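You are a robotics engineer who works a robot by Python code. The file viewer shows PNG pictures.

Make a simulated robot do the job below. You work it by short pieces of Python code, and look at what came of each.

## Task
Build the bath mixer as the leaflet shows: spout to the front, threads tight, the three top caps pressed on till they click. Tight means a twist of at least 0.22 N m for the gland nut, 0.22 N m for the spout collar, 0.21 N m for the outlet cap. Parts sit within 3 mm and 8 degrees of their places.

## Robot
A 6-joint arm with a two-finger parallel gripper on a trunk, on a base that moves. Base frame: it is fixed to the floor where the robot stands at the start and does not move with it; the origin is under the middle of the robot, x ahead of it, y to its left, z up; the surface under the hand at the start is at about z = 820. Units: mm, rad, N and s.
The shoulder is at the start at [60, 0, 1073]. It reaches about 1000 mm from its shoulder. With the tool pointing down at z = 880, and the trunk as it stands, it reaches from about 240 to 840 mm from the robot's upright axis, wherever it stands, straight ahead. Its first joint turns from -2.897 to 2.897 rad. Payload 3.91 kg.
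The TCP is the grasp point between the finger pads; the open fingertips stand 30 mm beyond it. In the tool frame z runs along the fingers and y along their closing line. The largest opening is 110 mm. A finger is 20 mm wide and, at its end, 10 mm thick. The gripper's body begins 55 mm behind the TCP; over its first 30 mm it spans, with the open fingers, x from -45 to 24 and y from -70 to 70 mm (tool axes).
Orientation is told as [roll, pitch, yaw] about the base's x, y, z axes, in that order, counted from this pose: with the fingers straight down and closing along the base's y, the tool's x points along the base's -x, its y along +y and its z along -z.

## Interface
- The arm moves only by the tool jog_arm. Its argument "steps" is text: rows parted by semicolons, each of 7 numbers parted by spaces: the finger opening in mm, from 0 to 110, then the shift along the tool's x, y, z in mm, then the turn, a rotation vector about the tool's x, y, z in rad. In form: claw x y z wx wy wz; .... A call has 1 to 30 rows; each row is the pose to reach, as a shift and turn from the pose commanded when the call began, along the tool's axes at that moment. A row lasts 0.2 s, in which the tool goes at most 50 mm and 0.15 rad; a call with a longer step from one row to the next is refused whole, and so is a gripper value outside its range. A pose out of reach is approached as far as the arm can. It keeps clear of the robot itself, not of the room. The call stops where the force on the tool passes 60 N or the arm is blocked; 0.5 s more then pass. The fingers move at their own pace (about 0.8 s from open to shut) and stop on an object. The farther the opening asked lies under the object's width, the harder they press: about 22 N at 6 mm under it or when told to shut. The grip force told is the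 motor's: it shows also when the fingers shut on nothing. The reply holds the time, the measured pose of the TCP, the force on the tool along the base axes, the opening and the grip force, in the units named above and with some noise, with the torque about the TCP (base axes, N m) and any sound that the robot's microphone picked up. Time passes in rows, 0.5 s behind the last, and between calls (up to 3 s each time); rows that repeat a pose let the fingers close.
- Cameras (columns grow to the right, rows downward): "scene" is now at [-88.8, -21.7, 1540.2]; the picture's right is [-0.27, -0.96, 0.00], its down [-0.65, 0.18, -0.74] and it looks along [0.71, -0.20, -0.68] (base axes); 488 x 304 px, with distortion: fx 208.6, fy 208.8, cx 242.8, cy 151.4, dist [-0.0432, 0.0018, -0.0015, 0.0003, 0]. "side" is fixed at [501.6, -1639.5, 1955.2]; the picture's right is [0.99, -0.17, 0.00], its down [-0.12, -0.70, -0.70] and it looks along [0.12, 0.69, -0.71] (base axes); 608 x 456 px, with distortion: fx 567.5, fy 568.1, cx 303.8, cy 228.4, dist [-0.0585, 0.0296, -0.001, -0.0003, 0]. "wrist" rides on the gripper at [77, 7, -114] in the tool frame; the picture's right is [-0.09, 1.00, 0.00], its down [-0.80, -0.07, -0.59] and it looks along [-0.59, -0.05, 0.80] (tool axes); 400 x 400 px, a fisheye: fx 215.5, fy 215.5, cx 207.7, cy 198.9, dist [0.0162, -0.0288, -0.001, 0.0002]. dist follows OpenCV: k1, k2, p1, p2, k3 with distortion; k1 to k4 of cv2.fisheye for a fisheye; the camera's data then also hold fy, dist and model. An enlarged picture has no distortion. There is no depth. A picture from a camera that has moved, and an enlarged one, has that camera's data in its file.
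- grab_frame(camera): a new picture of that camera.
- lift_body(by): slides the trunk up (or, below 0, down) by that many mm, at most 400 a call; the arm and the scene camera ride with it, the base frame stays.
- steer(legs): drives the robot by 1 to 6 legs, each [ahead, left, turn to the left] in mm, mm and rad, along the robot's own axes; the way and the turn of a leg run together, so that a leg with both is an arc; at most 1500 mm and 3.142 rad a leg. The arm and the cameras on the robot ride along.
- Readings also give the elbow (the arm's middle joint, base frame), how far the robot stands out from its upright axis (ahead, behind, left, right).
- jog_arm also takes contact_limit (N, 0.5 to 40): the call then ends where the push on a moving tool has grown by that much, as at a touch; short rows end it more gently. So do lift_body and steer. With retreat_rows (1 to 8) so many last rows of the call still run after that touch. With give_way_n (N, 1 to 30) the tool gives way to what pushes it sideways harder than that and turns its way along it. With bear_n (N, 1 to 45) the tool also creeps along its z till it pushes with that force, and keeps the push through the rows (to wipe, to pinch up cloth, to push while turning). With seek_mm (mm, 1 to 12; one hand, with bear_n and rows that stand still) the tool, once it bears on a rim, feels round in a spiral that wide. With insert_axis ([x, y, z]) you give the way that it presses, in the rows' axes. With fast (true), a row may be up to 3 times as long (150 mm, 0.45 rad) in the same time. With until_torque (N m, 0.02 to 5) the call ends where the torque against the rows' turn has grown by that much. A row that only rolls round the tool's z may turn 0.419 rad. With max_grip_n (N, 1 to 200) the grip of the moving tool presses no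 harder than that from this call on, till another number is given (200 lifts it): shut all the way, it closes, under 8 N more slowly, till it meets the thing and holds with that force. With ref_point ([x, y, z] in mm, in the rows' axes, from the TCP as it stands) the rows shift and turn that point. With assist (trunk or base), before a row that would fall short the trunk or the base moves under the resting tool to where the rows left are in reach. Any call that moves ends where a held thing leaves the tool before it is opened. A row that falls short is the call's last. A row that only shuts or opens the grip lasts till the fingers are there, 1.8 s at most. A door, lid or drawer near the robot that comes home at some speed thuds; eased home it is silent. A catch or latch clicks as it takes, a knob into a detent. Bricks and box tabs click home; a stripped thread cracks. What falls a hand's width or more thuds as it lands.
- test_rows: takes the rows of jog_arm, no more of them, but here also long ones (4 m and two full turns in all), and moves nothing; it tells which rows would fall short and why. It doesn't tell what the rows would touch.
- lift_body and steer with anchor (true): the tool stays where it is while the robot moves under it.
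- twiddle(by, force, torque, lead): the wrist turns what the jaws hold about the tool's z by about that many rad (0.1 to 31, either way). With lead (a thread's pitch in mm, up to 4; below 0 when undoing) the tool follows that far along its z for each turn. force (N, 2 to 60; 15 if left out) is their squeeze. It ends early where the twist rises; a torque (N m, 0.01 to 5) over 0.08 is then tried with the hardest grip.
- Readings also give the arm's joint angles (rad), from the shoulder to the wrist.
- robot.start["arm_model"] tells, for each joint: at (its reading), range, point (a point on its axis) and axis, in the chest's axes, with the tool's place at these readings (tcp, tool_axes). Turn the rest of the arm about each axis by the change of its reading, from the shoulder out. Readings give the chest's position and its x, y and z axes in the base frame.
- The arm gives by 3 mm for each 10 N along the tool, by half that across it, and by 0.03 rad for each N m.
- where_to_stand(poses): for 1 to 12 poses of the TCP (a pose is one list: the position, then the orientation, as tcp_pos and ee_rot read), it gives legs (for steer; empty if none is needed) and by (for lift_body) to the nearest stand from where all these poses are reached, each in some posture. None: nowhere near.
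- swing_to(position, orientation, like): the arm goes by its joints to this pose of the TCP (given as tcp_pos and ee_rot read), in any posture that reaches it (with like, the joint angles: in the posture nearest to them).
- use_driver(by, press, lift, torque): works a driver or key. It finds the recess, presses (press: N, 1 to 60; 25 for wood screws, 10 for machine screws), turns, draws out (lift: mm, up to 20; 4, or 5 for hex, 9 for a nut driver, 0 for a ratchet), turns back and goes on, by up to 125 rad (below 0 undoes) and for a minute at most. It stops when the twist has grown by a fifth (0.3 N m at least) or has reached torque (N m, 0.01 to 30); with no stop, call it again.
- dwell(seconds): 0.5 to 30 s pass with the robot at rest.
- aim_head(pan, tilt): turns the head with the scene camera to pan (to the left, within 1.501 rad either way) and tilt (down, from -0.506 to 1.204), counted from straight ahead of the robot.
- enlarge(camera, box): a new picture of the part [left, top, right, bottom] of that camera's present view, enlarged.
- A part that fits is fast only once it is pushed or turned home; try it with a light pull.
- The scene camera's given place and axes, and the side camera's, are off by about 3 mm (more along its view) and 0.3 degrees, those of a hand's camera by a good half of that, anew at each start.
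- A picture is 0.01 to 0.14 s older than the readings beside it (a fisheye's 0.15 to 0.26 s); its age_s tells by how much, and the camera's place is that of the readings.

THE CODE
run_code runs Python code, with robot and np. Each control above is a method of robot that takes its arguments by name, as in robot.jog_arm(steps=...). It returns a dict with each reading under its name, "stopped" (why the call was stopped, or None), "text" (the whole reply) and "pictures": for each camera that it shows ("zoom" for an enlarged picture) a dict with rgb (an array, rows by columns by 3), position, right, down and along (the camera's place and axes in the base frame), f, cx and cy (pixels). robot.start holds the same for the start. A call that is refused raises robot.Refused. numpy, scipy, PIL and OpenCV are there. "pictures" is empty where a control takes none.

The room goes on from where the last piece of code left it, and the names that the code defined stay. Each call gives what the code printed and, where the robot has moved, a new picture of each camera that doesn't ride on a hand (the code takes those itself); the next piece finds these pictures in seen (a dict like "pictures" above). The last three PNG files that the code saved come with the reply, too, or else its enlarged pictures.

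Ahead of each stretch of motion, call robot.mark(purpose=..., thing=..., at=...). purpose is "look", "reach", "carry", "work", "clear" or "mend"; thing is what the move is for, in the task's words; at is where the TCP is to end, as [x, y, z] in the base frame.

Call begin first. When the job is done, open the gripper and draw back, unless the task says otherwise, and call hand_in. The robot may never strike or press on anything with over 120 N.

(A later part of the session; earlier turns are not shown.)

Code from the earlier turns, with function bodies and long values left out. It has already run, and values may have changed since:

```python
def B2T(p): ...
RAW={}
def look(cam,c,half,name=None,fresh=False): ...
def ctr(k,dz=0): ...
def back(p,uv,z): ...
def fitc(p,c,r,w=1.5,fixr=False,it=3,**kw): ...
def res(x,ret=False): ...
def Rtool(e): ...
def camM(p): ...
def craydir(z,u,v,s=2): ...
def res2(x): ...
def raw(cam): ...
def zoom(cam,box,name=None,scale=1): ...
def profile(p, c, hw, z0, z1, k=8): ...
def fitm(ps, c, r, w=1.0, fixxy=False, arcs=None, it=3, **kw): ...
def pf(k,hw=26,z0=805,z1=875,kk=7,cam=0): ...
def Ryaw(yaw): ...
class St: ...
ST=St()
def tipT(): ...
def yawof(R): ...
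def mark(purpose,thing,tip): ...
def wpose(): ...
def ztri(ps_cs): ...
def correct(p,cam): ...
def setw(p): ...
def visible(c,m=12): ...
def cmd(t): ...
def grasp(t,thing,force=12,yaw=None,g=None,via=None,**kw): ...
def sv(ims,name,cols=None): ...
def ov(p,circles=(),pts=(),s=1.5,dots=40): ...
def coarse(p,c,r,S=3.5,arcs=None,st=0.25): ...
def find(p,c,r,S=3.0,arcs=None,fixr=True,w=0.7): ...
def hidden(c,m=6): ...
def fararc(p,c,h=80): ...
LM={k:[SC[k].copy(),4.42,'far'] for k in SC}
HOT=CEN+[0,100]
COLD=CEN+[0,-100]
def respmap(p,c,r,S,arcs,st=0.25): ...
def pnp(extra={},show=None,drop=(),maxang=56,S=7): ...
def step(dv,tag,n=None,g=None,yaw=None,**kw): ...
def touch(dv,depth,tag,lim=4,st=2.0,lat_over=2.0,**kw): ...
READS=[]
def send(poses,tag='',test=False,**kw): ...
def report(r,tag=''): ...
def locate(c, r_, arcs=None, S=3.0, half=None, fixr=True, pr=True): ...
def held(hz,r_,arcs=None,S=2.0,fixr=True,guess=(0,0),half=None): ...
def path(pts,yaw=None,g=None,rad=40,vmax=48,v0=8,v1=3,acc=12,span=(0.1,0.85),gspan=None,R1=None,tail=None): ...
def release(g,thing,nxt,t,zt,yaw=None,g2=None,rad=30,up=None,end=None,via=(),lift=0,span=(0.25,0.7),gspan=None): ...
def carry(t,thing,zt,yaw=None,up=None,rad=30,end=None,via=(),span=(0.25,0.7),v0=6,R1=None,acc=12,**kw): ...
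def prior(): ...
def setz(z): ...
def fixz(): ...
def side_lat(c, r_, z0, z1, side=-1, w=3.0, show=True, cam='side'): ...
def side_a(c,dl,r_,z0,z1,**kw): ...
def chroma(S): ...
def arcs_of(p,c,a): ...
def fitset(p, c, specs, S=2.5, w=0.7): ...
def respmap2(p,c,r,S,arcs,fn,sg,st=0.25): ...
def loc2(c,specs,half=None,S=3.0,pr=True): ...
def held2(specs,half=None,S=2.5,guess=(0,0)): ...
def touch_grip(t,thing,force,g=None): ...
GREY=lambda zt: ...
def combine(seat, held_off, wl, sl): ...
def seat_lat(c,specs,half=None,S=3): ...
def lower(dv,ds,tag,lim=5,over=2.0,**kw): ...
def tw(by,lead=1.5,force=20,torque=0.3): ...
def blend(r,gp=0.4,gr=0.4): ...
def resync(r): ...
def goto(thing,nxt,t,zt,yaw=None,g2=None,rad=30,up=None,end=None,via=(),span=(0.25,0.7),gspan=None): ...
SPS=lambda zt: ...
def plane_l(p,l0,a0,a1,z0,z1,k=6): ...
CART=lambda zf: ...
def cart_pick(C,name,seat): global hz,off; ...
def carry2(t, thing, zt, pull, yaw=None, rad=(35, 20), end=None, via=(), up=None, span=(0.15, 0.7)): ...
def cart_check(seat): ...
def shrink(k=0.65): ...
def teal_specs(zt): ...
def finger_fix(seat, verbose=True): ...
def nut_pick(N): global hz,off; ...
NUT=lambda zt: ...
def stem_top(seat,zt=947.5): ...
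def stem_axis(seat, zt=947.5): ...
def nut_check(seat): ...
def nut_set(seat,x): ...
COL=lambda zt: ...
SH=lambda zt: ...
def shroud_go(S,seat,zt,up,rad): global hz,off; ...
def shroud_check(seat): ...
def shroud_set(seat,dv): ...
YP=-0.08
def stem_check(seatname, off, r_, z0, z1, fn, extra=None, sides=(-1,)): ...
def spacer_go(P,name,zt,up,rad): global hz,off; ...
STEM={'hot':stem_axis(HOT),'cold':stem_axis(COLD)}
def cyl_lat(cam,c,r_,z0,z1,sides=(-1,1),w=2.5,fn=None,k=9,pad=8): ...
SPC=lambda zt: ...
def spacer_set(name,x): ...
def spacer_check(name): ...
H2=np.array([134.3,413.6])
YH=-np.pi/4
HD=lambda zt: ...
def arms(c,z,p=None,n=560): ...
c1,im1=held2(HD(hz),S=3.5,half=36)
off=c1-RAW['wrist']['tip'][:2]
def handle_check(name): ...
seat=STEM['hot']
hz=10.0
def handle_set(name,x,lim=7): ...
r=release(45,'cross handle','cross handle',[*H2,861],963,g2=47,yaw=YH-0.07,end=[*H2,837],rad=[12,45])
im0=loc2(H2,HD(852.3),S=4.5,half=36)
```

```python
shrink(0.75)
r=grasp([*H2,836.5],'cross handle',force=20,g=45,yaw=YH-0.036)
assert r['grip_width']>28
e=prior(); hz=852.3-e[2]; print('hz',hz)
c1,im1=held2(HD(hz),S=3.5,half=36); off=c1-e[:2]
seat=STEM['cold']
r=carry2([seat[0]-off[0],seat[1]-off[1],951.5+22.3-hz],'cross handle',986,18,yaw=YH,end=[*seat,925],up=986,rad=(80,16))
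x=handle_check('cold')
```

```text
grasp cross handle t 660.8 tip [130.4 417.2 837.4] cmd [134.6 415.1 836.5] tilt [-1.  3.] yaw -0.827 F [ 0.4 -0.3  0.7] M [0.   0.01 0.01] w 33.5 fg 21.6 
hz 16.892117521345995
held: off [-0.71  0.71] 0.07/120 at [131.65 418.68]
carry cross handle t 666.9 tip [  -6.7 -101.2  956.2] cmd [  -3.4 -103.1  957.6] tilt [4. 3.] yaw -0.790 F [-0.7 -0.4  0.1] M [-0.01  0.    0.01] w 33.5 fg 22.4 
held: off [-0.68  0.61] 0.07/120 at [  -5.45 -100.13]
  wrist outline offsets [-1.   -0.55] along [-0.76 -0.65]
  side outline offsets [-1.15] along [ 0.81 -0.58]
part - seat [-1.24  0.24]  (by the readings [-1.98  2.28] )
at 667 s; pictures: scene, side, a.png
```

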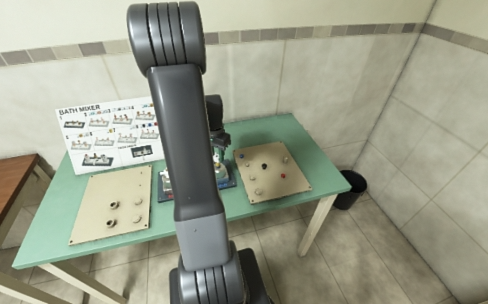

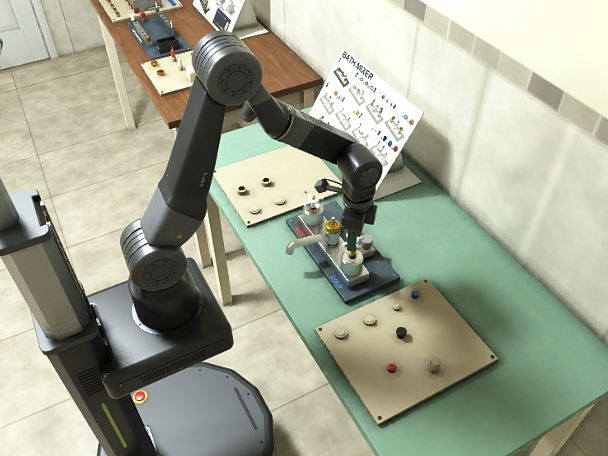

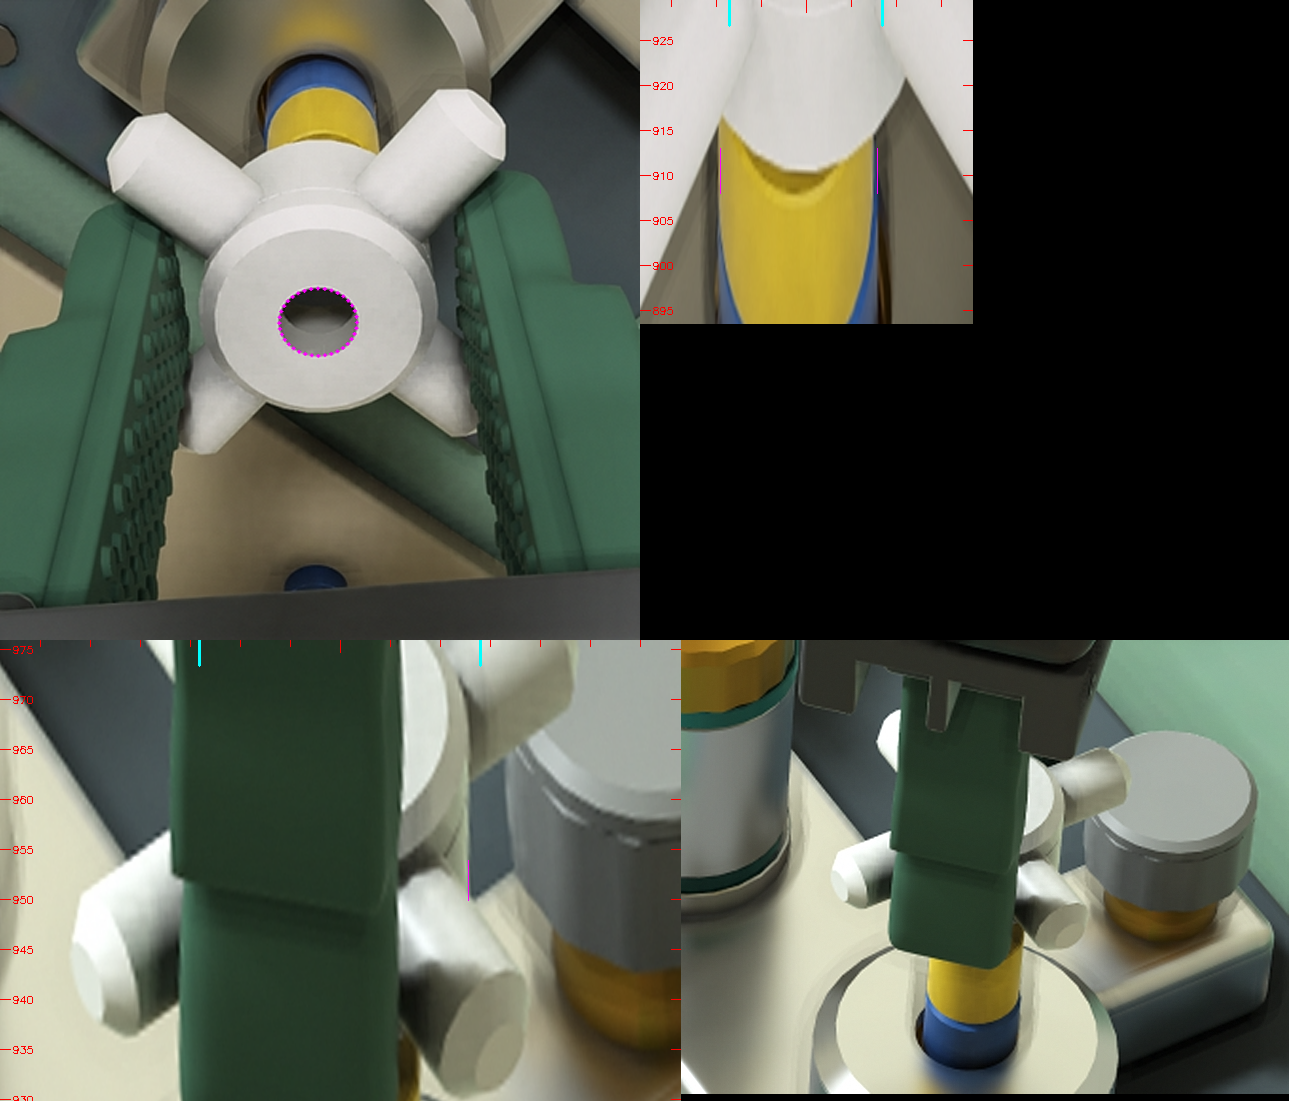

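```python
hz=15.5
seat=STEM['cold']
r=lower([1.35,-0.25],[0.8,2,4,6.5,9,11,12.7,14.2,15.7,17.2,19,21.5,24,26.5,28.5,30,31.5,33,34.5,36,37.5],'set handle',lim=7,over=2)
e=prior(); print('handle top',e[2]+hz)
sv([ov(look('wrist',[*seat,e[2]+8],36),s=1.5),profile(look('side',[*seat,930],40),seat,32,890,970,8)],'b.png')
```

```text
set handle t 671.3 tip [  -6.1 -102.7  926.8] cmd [  -2.7 -102.5  924.4] tilt [4. 3.] yaw -0.790 F [ 0.2 -0.7 -1. ] M [-0.03  0.04  0.  ] w 33.5 fg 21.8 | STOP: stopped in row 19: the force on the tool changed by as much as was ask
handle top 940.4241408846074
at 671 s; pictures: scene, side, b.png
```

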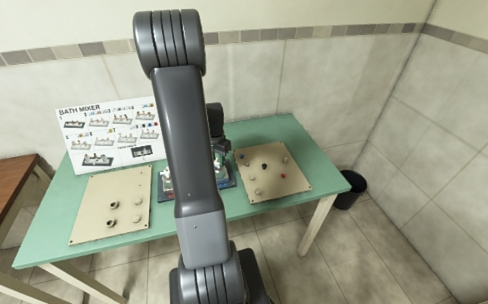

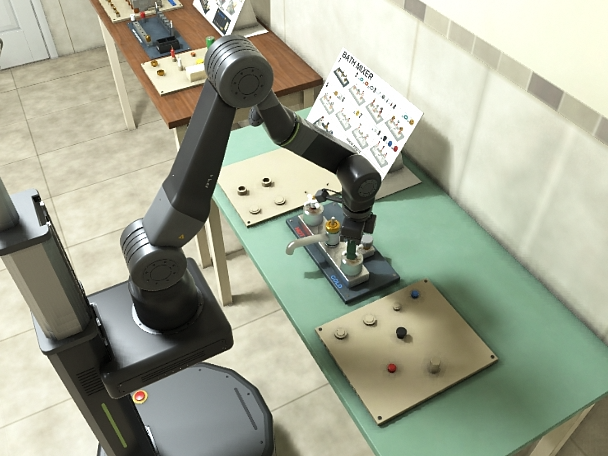

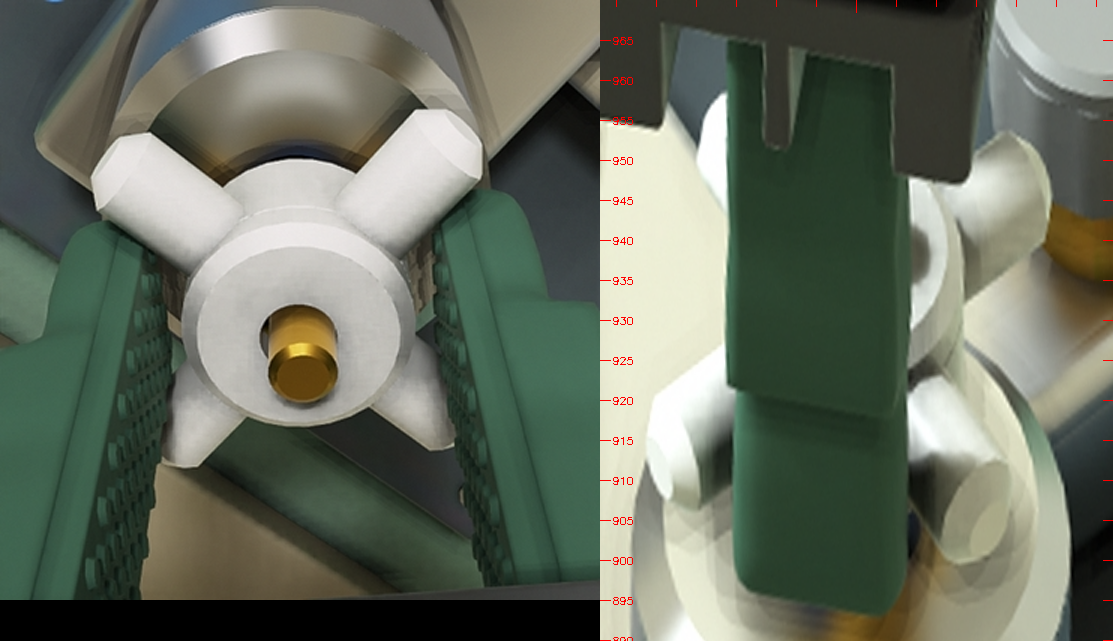

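```python
fixz()
BCP=np.array([104.2,-232.2]);RCP=np.array([-64.9,-378.3]);BK=np.array([4.6,-313.6])
r=release(45,'cross handle','blue cap',[*BCP,852],963,g2=28,yaw=YP,end=[*BCP,832.5],rad=[12,45]); blend(r)
CAP=lambda zt,fn:[(zt,5.95,None,None,0),(zt-3,9.0,[(-70,70)],fn,-1),(zt-13,9.0,[(130,230)],fn,-1)]
im0=loc2(BCP,CAP(843,'blue'),S=4.5,half=22)
STEM={'hot':stem_axis(HOT),'cold':stem_axis(COLD)}; print({k:v-s for (k,v),s in zip(STEM.items(),(HOT,COLD))})
sv([im0,profile(look('side',[*COLD,925],40),COLD,32,890,965,7)],'a.png')
```

```text
open t 672.0 tip [  -5.3 -104.   925.2] cmd [  -2.7 -102.5  925.8] tilt [ 4. -4.] yaw -0.789 F [ 0.1 -0.3  0. ] M [0.01 0.03 0.  ] w 44.5 fg 0.1 
   > mean force: [0.09, 0.33, 0.18]
to blue cap t 675.2 tip [ 102.5 -232.6  852.6] cmd [ 103.6 -232.2  852.7] tilt [ 6. -0.] yaw -0.076 F [-0.   0.5  0.4] M [-0.02  0.02  0.01] w 27.7 fg 0.0 
loc: off [0.99 0.87] 0.05/116 0.07/46 0.05/34 true tip [ 103.43 -232.85  850.82]
{'hot': array([-0.46 ,  0.469]), 'cold': array([-0.357,  0.642])}
at 675 s; pictures: scene, side, a.png
```

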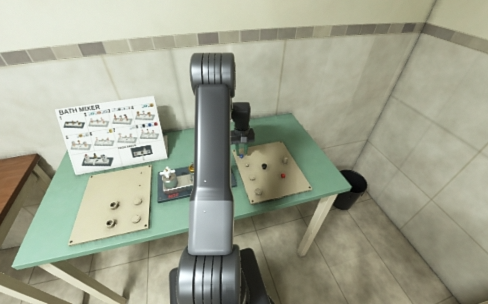

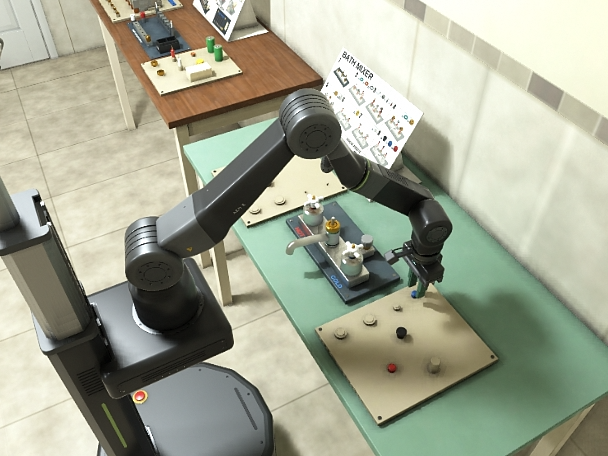

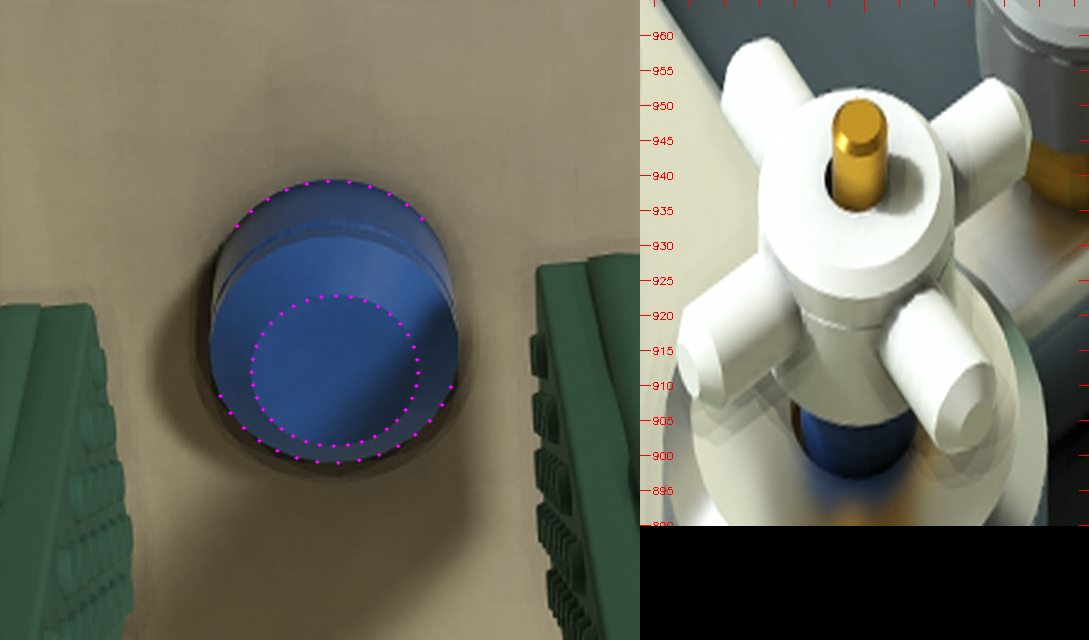

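```python
def cap_go(C,name,fn,thing,zt,up,rad):
    global hz,off
    shrink(0.75)
    r=grasp([*C,832.3],thing,force=25,g=25)
    assert r['grip_width']>13
    e=prior(); hz=843-e[2]; print('hz',hz)
    c1,im1=held2(CAP(hz,fn),S=3.5,half=22); off=c1-e[:2]; seat=STEM[name]
    r=carry2([seat[0]-off[0],seat[1]-off[1],953+13-hz],thing,zt,8,end=[*seat,942],up=up,rad=rad)
    return cap_check(name,fn)
def cap_check(name,fn):
    seat=STEM[name]; e=prior(); c1,im1=held2(CAP(hz,fn),S=3.5,half=24); off=c1-e[:2]
    wl=seat_lat(seat,[(939.3,4.0,[(105,255)],'gold',-1)],half=16,S=3.5)
    sl=cyl_lat('side',seat,9.0,e[2]+hz-9,e[2]+hz-4,sides=(-1,),w=3.5,fn=None,k=14)
    x=combine(seat,off,wl,sl)
    sv([im1,wl[2],sl[2],ov(look('side',[*seat,950],24),s=1)],'a.png',2); return x
LM.pop('bluecap',None)
x=cap_go(BCP,'cold','blue','blue cap',975,965,(55,16))
```

```text
grasp blue cap t 676.7 tip [ 101.1 -231.6  834. ] cmd [ 104.3 -231.7  833.7] tilt [ 5. -3.] yaw -0.076 F [-0.  -0.1 -0.8] M [ 0.   -0.02  0.01] w 16.8 fg 22.0 
hz 10.833958289097836
held: off [ 0.63 -0.09] 0.07/99 0.09/46 0.14/34 at [ 103.88 -231.26]
carry blue cap t 680.2 tip [  -6.7 -102.8  956.1] cmd [  -4.7 -102.3  955.9] tilt [ 4. -3.] yaw -0.076 F [-0.1  0.  -0.7] M [ 0.03 -0.01 -0.01] w 16.8 fg 22.1 
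held: off [ 0.56 -0.08] 0.09/110 -0.02/42 0.19/33 at [  -4.11 -102.17]
  seat seen at [-1.61  0.2 ] 0.00/46 lateral 0.03
  side outline offsets [-1.05] along [ 0.81 -0.58]
part - seat [-1.06  0.32]  (by the readings [-0.65  0.24] )
at 680 s; pictures: scene, side, a.png
```

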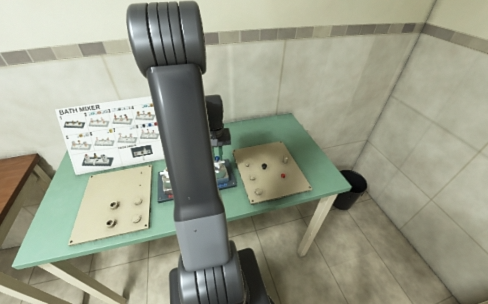

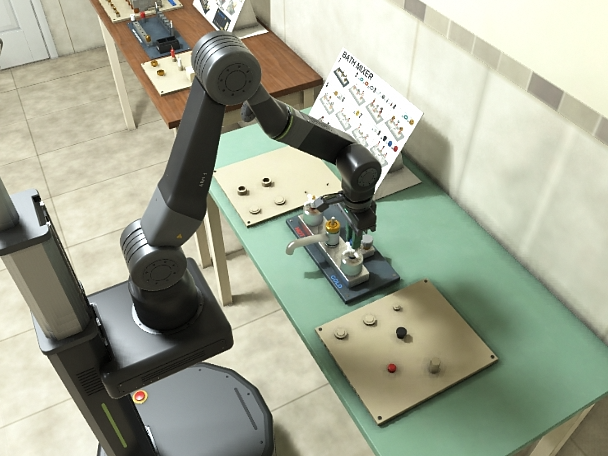

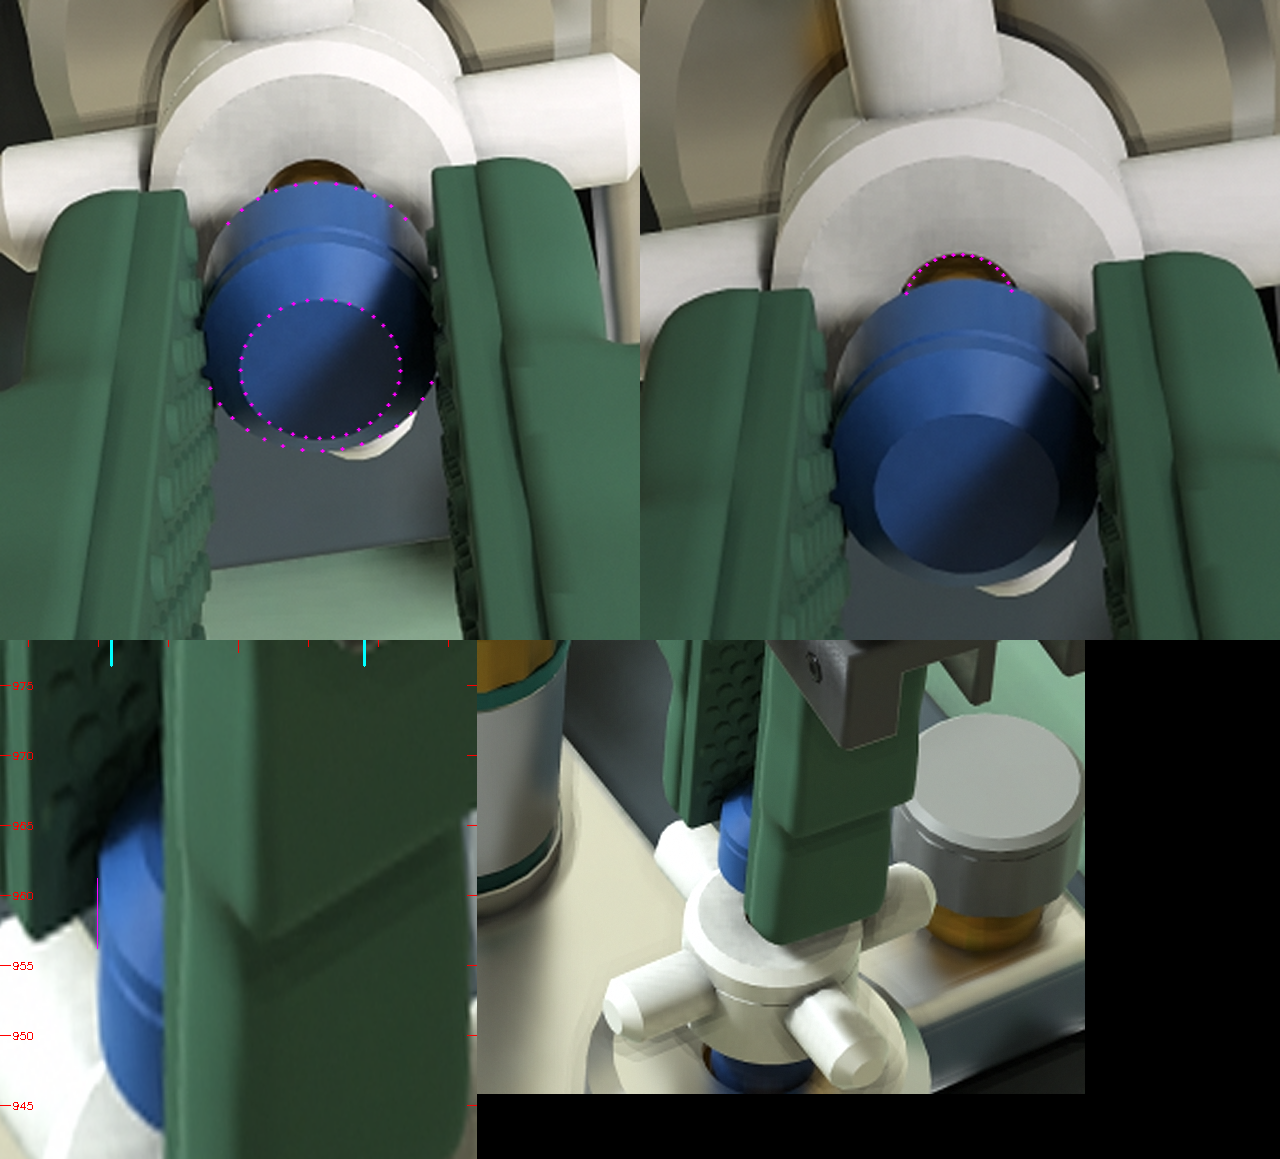

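```python
import inspect
print(tipT(), x)
```

```text
[  -4.86  -102.396  955.52 ] [-1.058  0.324]
at 680 s; pictures: none, as the robot has not moved
```

```python
mark('carry','blue cap',[*tipT()[:2],941.5])
r=lower(-x*0.9,[1.5,3,5,7,9,11,13,15],'lower blue cap',lim=6)
print(r['text'])
e=prior(); print(e, 'cap bottom',e[2]+hz-13)
ps=look('side',[*STEM['cold'],945],24,fresh=True); pw=look('wrist',[*STEM['cold'],945],24,fresh=True); pc=look('scene',[*STEM['cold'],945],24,fresh=True)
sv([profile(ps,STEM['cold'],25,925,965,10),ov(pw,s=1),ov(pc,s=1)],'a.png',2)
```

```text
lower blue cap t 682.5 tip [  -5.9 -103.4  943.7] cmd [  -3.9 -102.7  942.7] tilt [ 4. -3.] yaw -0.076 F [ 0.7 -0.3  0.2] M [-0.01 -0.03  0.02] w 16.8 fg 22.3 | STOP: stopped in row 8: the force on the tool changed by as much as was aske
   > heard: snap
t: 682.5
tcp_pos: [778.7, -735.6, 973.7]
ee_rot: [0.004, -0.003, 0.246]
wrist_force: [0.8, -0.1, 0.2]
moment: [0.0, -0.03, 0.02]
grip_width: 16.8
finger_force: 22.3
joint angles: [0.054, 0.623, 0.0, 1.649, 0.005, 0.864, 0.024]
elbow: [527.1, -739.4, 1452.5]
joints allow a turn about the tool's z of: [2.967, -2.967]
trunk travel left (down, up): [-488.0, 52.0]
robot x, y, heading: [265.3, -821.4, 0.328]
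stands out: [561.0, 280.0, 280.0, 280.0]
chest position: [266.9, -816.2, 1072.8]
chest axes: [[0.9467, 0.3221, -0.0011], [-0.3221, 0.9467, 0.0002], [0.0011, 0.0001, 1.0]]
head pan, tilt: [-0.274, 0.744]
heard: snap
stopped in row 8: the force on the tool changed by as much as was asked; the commanded pose now lies on the row's line, as far along as the tool got
[  -3.578 -102.744  942.185] cap bottom 940.0194357088651
at 683 s; pictures: scene, side, a.png
```

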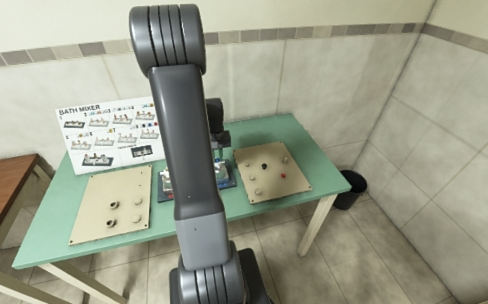

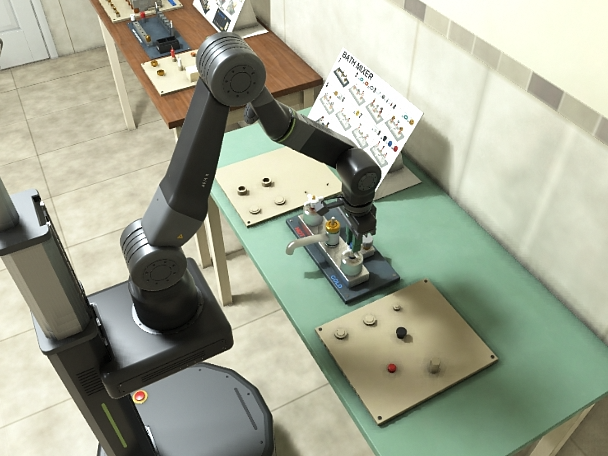

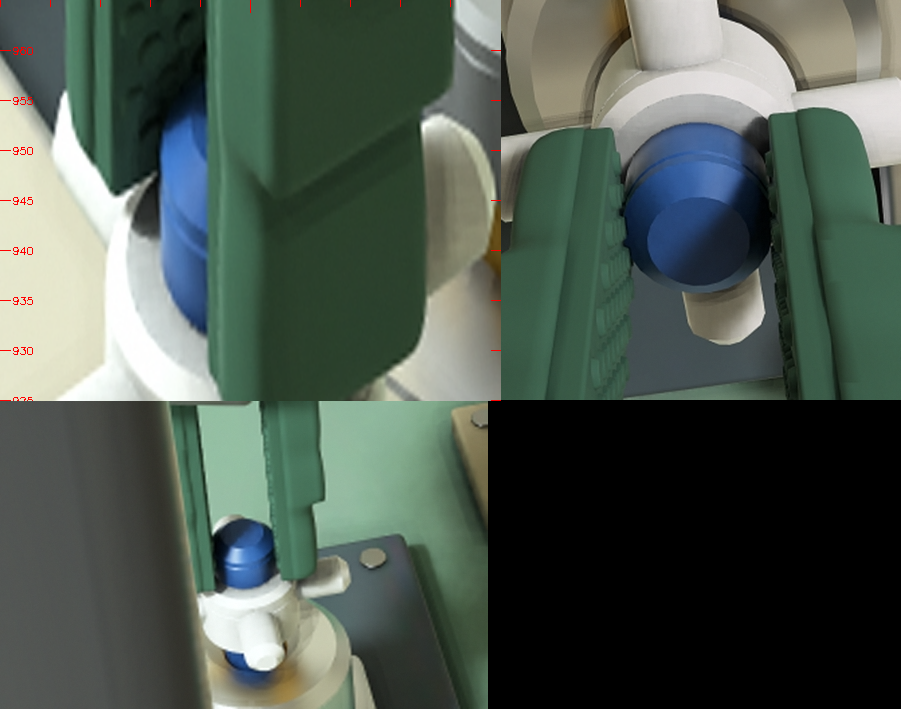

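```python
fixz(); p0=tipT(); mark('work','blue cap',p0+[0,0,-2])
r=send([(p0+[0,0,-d],ST.R,ST.g) for d in (1,2,3,4)],'press blue cap',contact_limit=9)
print(tipT())
p1=tipT()
r=send([(np.array([*p1[:2],z]),ST.R,ST.g) for z in (p0[2]-0.5,p0[2]+0.5,p0[2]+1.2,p0[2]+1.9,p0[2]+1.9,p0[2]+1.9)],'pull check')
e=prior(); print(e)
ps=look('side',[*STEM['cold'],945],24,fresh=True); pw=look('wrist',[*STEM['cold'],945],24,fresh=True); pc=look('scene',[*STEM['cold'],945],24,fresh=True)
sv([profile(ps,STEM['cold'],25,925,965,10),ov(pw,s=1),ov(pc,s=1)],'a.png',2)
```

```text
press blue cap t 684.0 tip [  -5.9 -103.4  943.7] cmd [  -3.9 -102.7  940.2] tilt [ 4. -3.] yaw -0.076 F [-0.1 -0.5 -0.1] M [-0.03  0.01 -0.04] w 16.8 fg 21.6 | STOP: stopped in row 4: the force on the tool changed by as much as was aske
[  -3.908 -102.688  940.2  ]
pull check t 685.2 tip [  -5.2 -103.   949.3] cmd [  -3.9 -102.7  944.6] tilt [ 3. -7.] yaw -0.076 F [ 2.2 -0.6 -0.6] M [-0.05 -0.08  0.01] w 16.8 fg 21.9 
   > mean force: [2.9, 0.09, -1.04]
   > heard: pop
[  -3.32  -102.372  947.566]
at 685 s; pictures: scene, side, a.png
```

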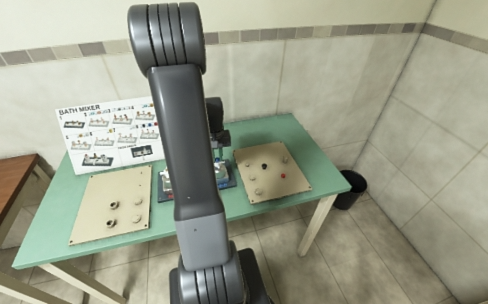

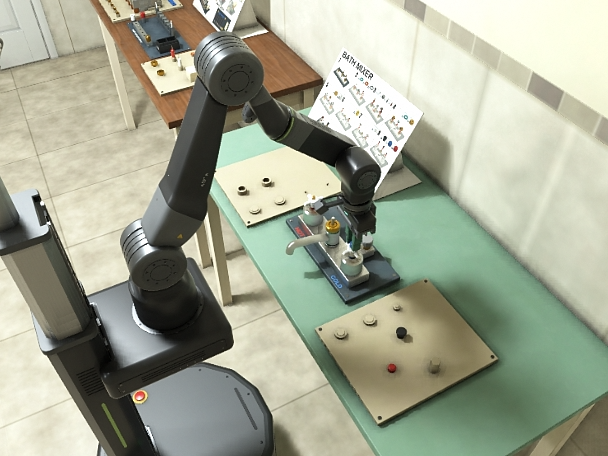

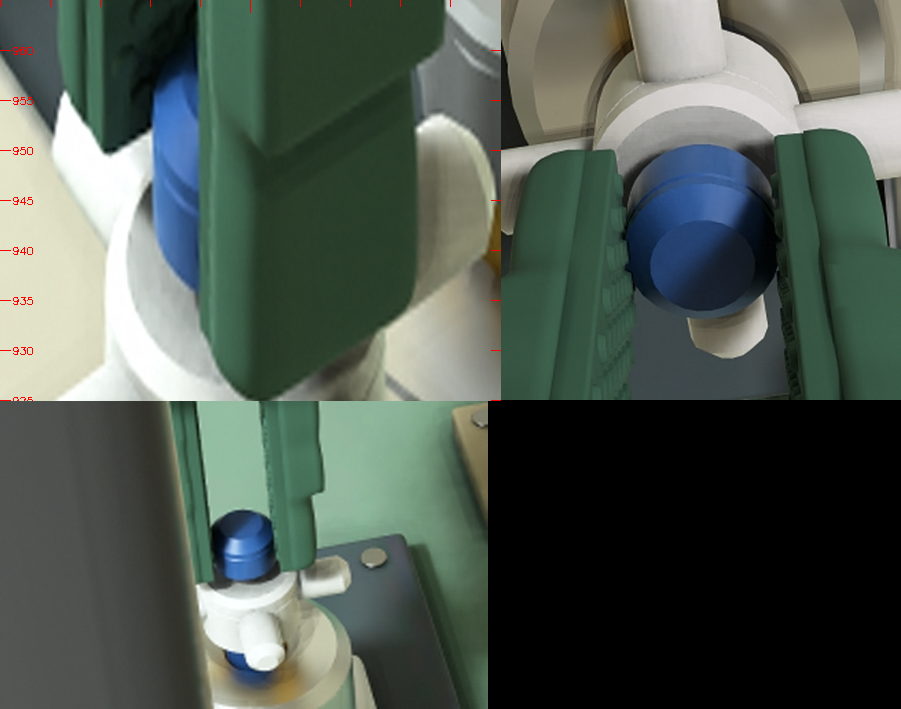

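```python
fixz(); p0=tipT(); print(p0); mark('mend','blue cap',p0+[0,0,5.5])
r=send([(p0+[0,0,d],ST.R,ST.g) for d in (2.5,5.5)],'lift clear')
x=cap_check('cold','blue'); print(x)
```

```text
[  -3.908 -102.688  948.301]
lift clear t 686.1 tip [  -6.2 -103.8  955.4] cmd [  -3.9 -102.7  953.8] tilt [ 5. -4.] yaw -0.076 F [-0.3  0.1  0.3] M [-0.03 -0.01  0.04] w 16.8 fg 22.1 
held: off [ 0.55 -0.09] 0.09/110 -0.01/42 0.20/34 at [  -3.36 -103.09]
  seat seen at [-0.34 -0.91] 0.00/33 lateral 0.95
  side outline offsets [0.05] along [ 0.81 -0.58]
part - seat [0.25 0.26]  (by the readings [ 0.09 -0.68] )
[0.247 0.261]
at 686 s; pictures: scene, side, a.png
```

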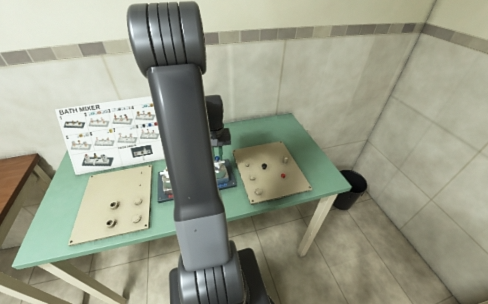

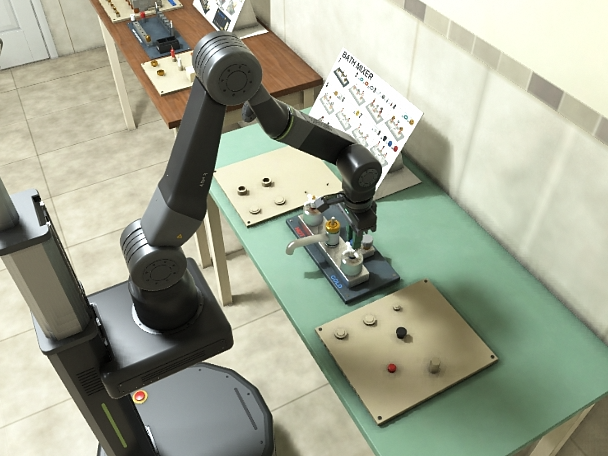

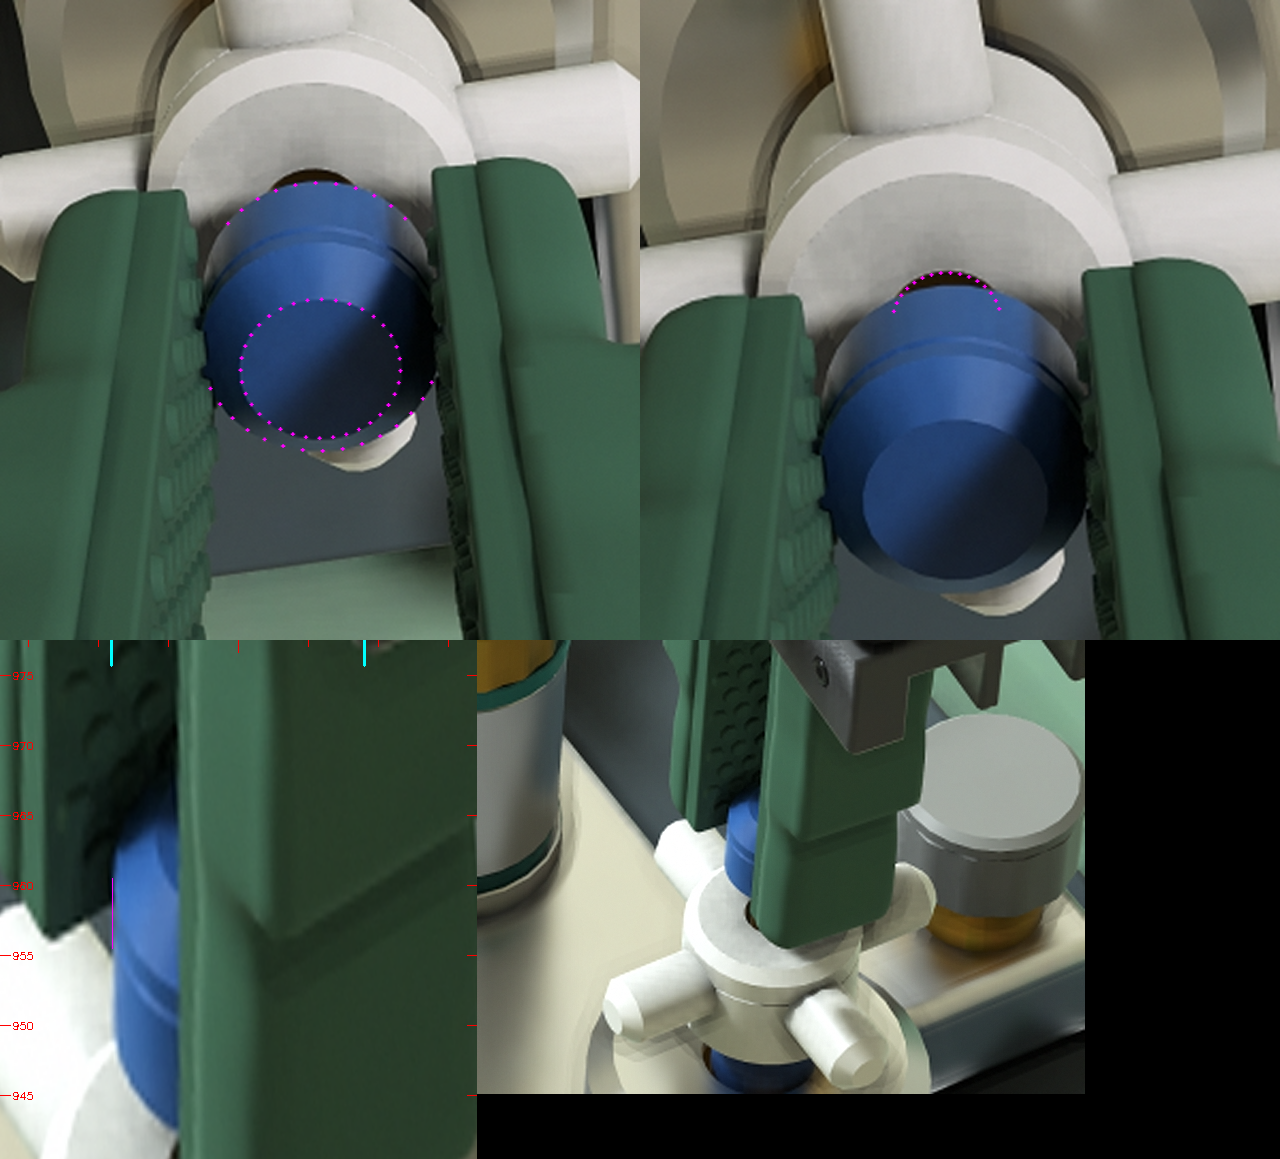

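```python
mark('work','blue cap',[*tipT()[:2],942])
r=lower(-x*0.9,[2,4,6,8,10,11.5,13,14.5,16],'press blue cap',lim=10)
e=prior(); print(e, 'cap bottom',e[2]+hz-13)
print(READS[-1][1]['text'])
```

```text
press blue cap t 688.5 tip [  -5.2 -103.   944.2] cmd [  -4.1 -102.9  940.1] tilt [ 5. -6.] yaw -0.076 F [0.6 0.6 3. ] M [-0.   -0.01  0.01] w 16.8 fg 21.9 | STOP: stopped in row 9: the force on the tool changed by as much as was aske
   > heard: snap
[  -3.07  -102.749  942.56 ] cap bottom 940.3942208362182
t: 688.5
tcp_pos: [779.1, -735.1, 974.2]
ee_rot: [0.005, -0.006, 0.246]
wrist_force: [0.4, 0.8, 3.0]
moment: [0.0, -0.01, 0.01]
grip_width: 16.8
finger_force: 21.9
joint angles: [0.054, 0.623, 0.0, 1.649, 0.005, 0.864, 0.024]
elbow: [526.7, -740.0, 1451.1]
joints allow a turn about the tool's z of: [2.967, -2.967]
trunk travel left (down, up): [-488.0, 52.0]
robot x, y, heading: [265.3, -821.4, 0.328]
stands out: [561.0, 280.0, 280.0, 280.0]
chest position: [266.8, -816.3, 1072.8]
chest axes: [[0.9467, 0.3221, -0.001], [-0.3221, 0.9467, 0.0002], [0.001, 0.0001, 1.0]]
head pan, tilt: [-0.274, 0.744]
heard: snap
stopped in row 9: the force on the tool changed by as much as was asked; the commanded pose now lies on the row's line, as far along as the tool got
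at 688 s; pictures: scene, side
```

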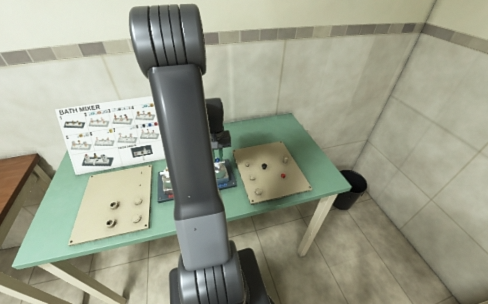

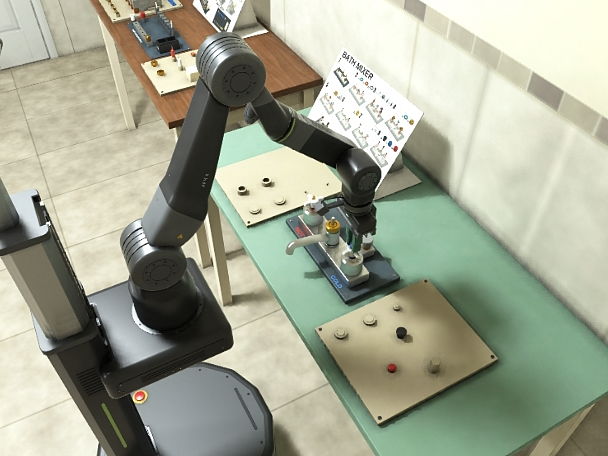

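```python
fixz(); setz(tipT()[2]-0.9); p0=tipT(); mark('work','blue cap',p0+[0,0,1.8])
r=send([(p0+[0,0,d],ST.R,ST.g) for d in (1.0,1.7,1.7,1.7)],'light pull')
e=prior(); print(e)
pc=look('scene',[*STEM['cold'],945],24,fresh=True); ps=look('side',[*STEM['cold'],945],24,fresh=True)
sv([profile(ps,STEM['cold'],25,925,965,10),ov(pc,s=1)],'a.png',2)
```

```text
light pull t 689.3 tip [  -5.3 -103.   944.2] cmd [  -4.1 -102.9  944. ] tilt [ 5. -4.] yaw -0.076 F [ 0.1 -1.2 -0.8] M [-0.    0.02  0.  ] w 16.8 fg 22.5 
   > mean force: [-0.09, -0.68, -0.63]
[  -3.122 -102.744  942.567]
at 689 s; pictures: scene, side, a.png
```

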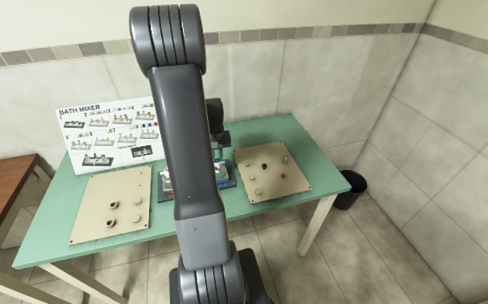

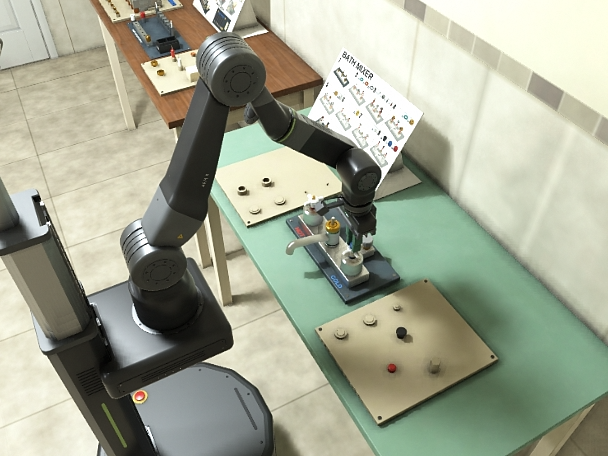

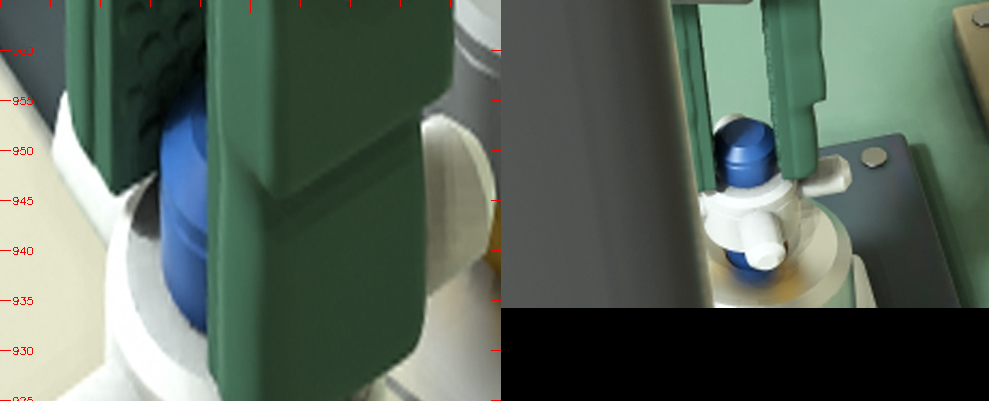

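```python
p0=tipT(); mark('work','blue cap',p0+[0,0,0.8])
r=send([(p0+[0,0,d],ST.R,ST.g) for d in (0.8,0.8,0.8)],'light pull')
e=prior(); print(e)
```

```text
light pull t 690.0 tip [  -5.2 -103.1  944.2] cmd [  -4.1 -102.9  944.8] tilt [  3. -10.] yaw -0.075 F [ 2.7 -0.5 -3.1] M [-0.01 -0.09  0.  ] w 16.8 fg 22.3 
   > mean force: [2.43, -0.04, -4.59]
[  -3.264 -102.574  942.403]
at 690 s; pictures: scene, side
```

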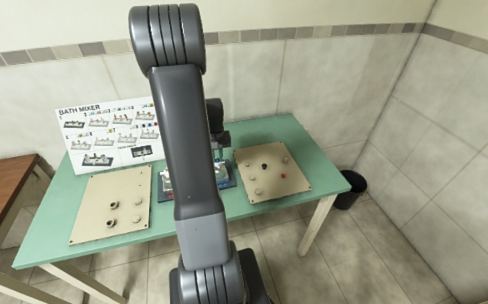

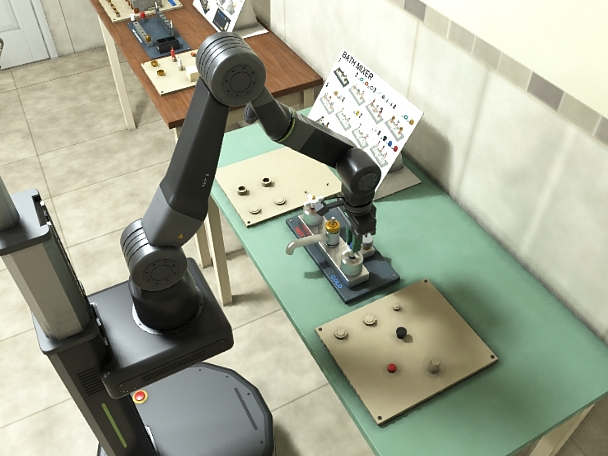

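```python
r=release(27,'blue cap','red cap',[*RCP,852],970,yaw=YP,g2=27,end=[*RCP,832.3],rad=[12,45],lift=-1.2)
blend(r)
prior(); res=loc2(RCP,CAP(843,'red'),S=4.5,half=22)
print(type(res), [getattr(q,'shape',None) for q in res] if isinstance(res,tuple) else None)
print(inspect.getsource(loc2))
```

```text
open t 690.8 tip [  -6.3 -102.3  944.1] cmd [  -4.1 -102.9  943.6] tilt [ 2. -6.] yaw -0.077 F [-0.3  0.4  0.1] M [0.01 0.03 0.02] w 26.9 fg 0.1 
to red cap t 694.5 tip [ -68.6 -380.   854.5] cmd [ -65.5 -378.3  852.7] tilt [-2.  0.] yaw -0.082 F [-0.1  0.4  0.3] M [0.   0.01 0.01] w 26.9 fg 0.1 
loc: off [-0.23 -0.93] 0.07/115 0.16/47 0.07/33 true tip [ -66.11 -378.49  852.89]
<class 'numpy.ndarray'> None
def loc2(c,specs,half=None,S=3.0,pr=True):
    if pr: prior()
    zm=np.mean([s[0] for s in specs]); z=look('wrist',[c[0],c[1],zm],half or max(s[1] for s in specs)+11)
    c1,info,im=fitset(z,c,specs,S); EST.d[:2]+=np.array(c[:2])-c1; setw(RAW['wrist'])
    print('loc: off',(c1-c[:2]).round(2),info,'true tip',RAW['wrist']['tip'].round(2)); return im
at 694 s; pictures: scene, side, 945_zoom.png
```

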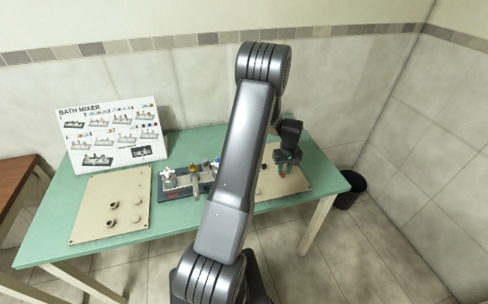

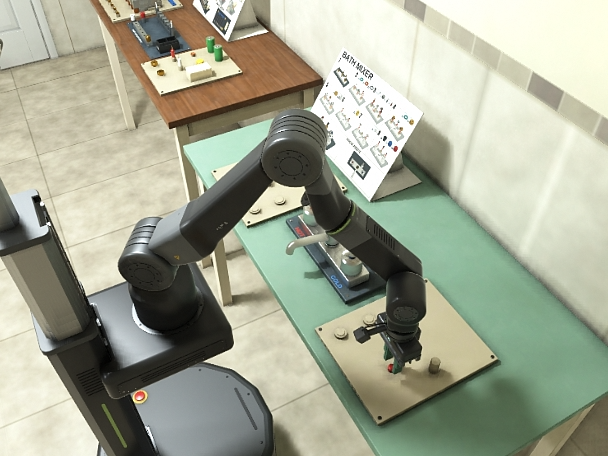

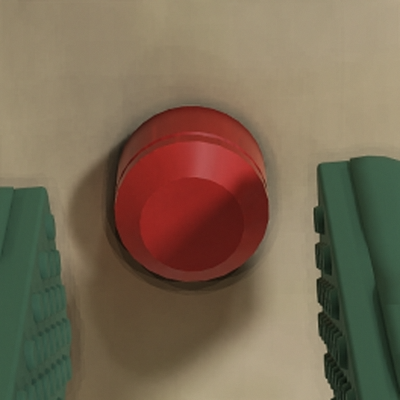

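```python
x=cap_go(RCP,'hot','red','red cap',982,982,(80,16)); print(x)
```

```text
grasp red cap t 696.6 tip [ -67.1 -378.6  833.8] cmd [ -65.  -378.6  832.4] tilt [ 3. -3.] yaw -0.082 F [ 0.5 -0.4 -0.7] M [ 0.    0.03 -0.02] w 17.1 fg 22.2 
hz 10.938783069354258
held: off [ 0.37 -0.05] 0.07/113 0.21/47 0.12/33 at [ -64.81 -377.93]
carry red cap t 702.2 tip [ -8.  100.1 956.7] cmd [ -4.5  97.5 955.8] tilt [ 1. -3.] yaw -0.082 F [ 0.8 -0.1  0. ] M [0.   0.   0.02] w 17.1 fg 21.9 
held: off [ 0.37 -0.06] 0.07/114 -0.00/47 0.02/30 at [ -5.31 100.54]
  seat seen at [-0.34  3.5 ] 0.01/30 lateral -3.38
  side outline offsets [-2.45] along [ 0.87 -0.49]
part - seat [-2.88 -0.11]  (by the readings [-1.75  3.12] )
[-2.876 -0.106]
at 702 s; pictures: scene, side, a.png
```

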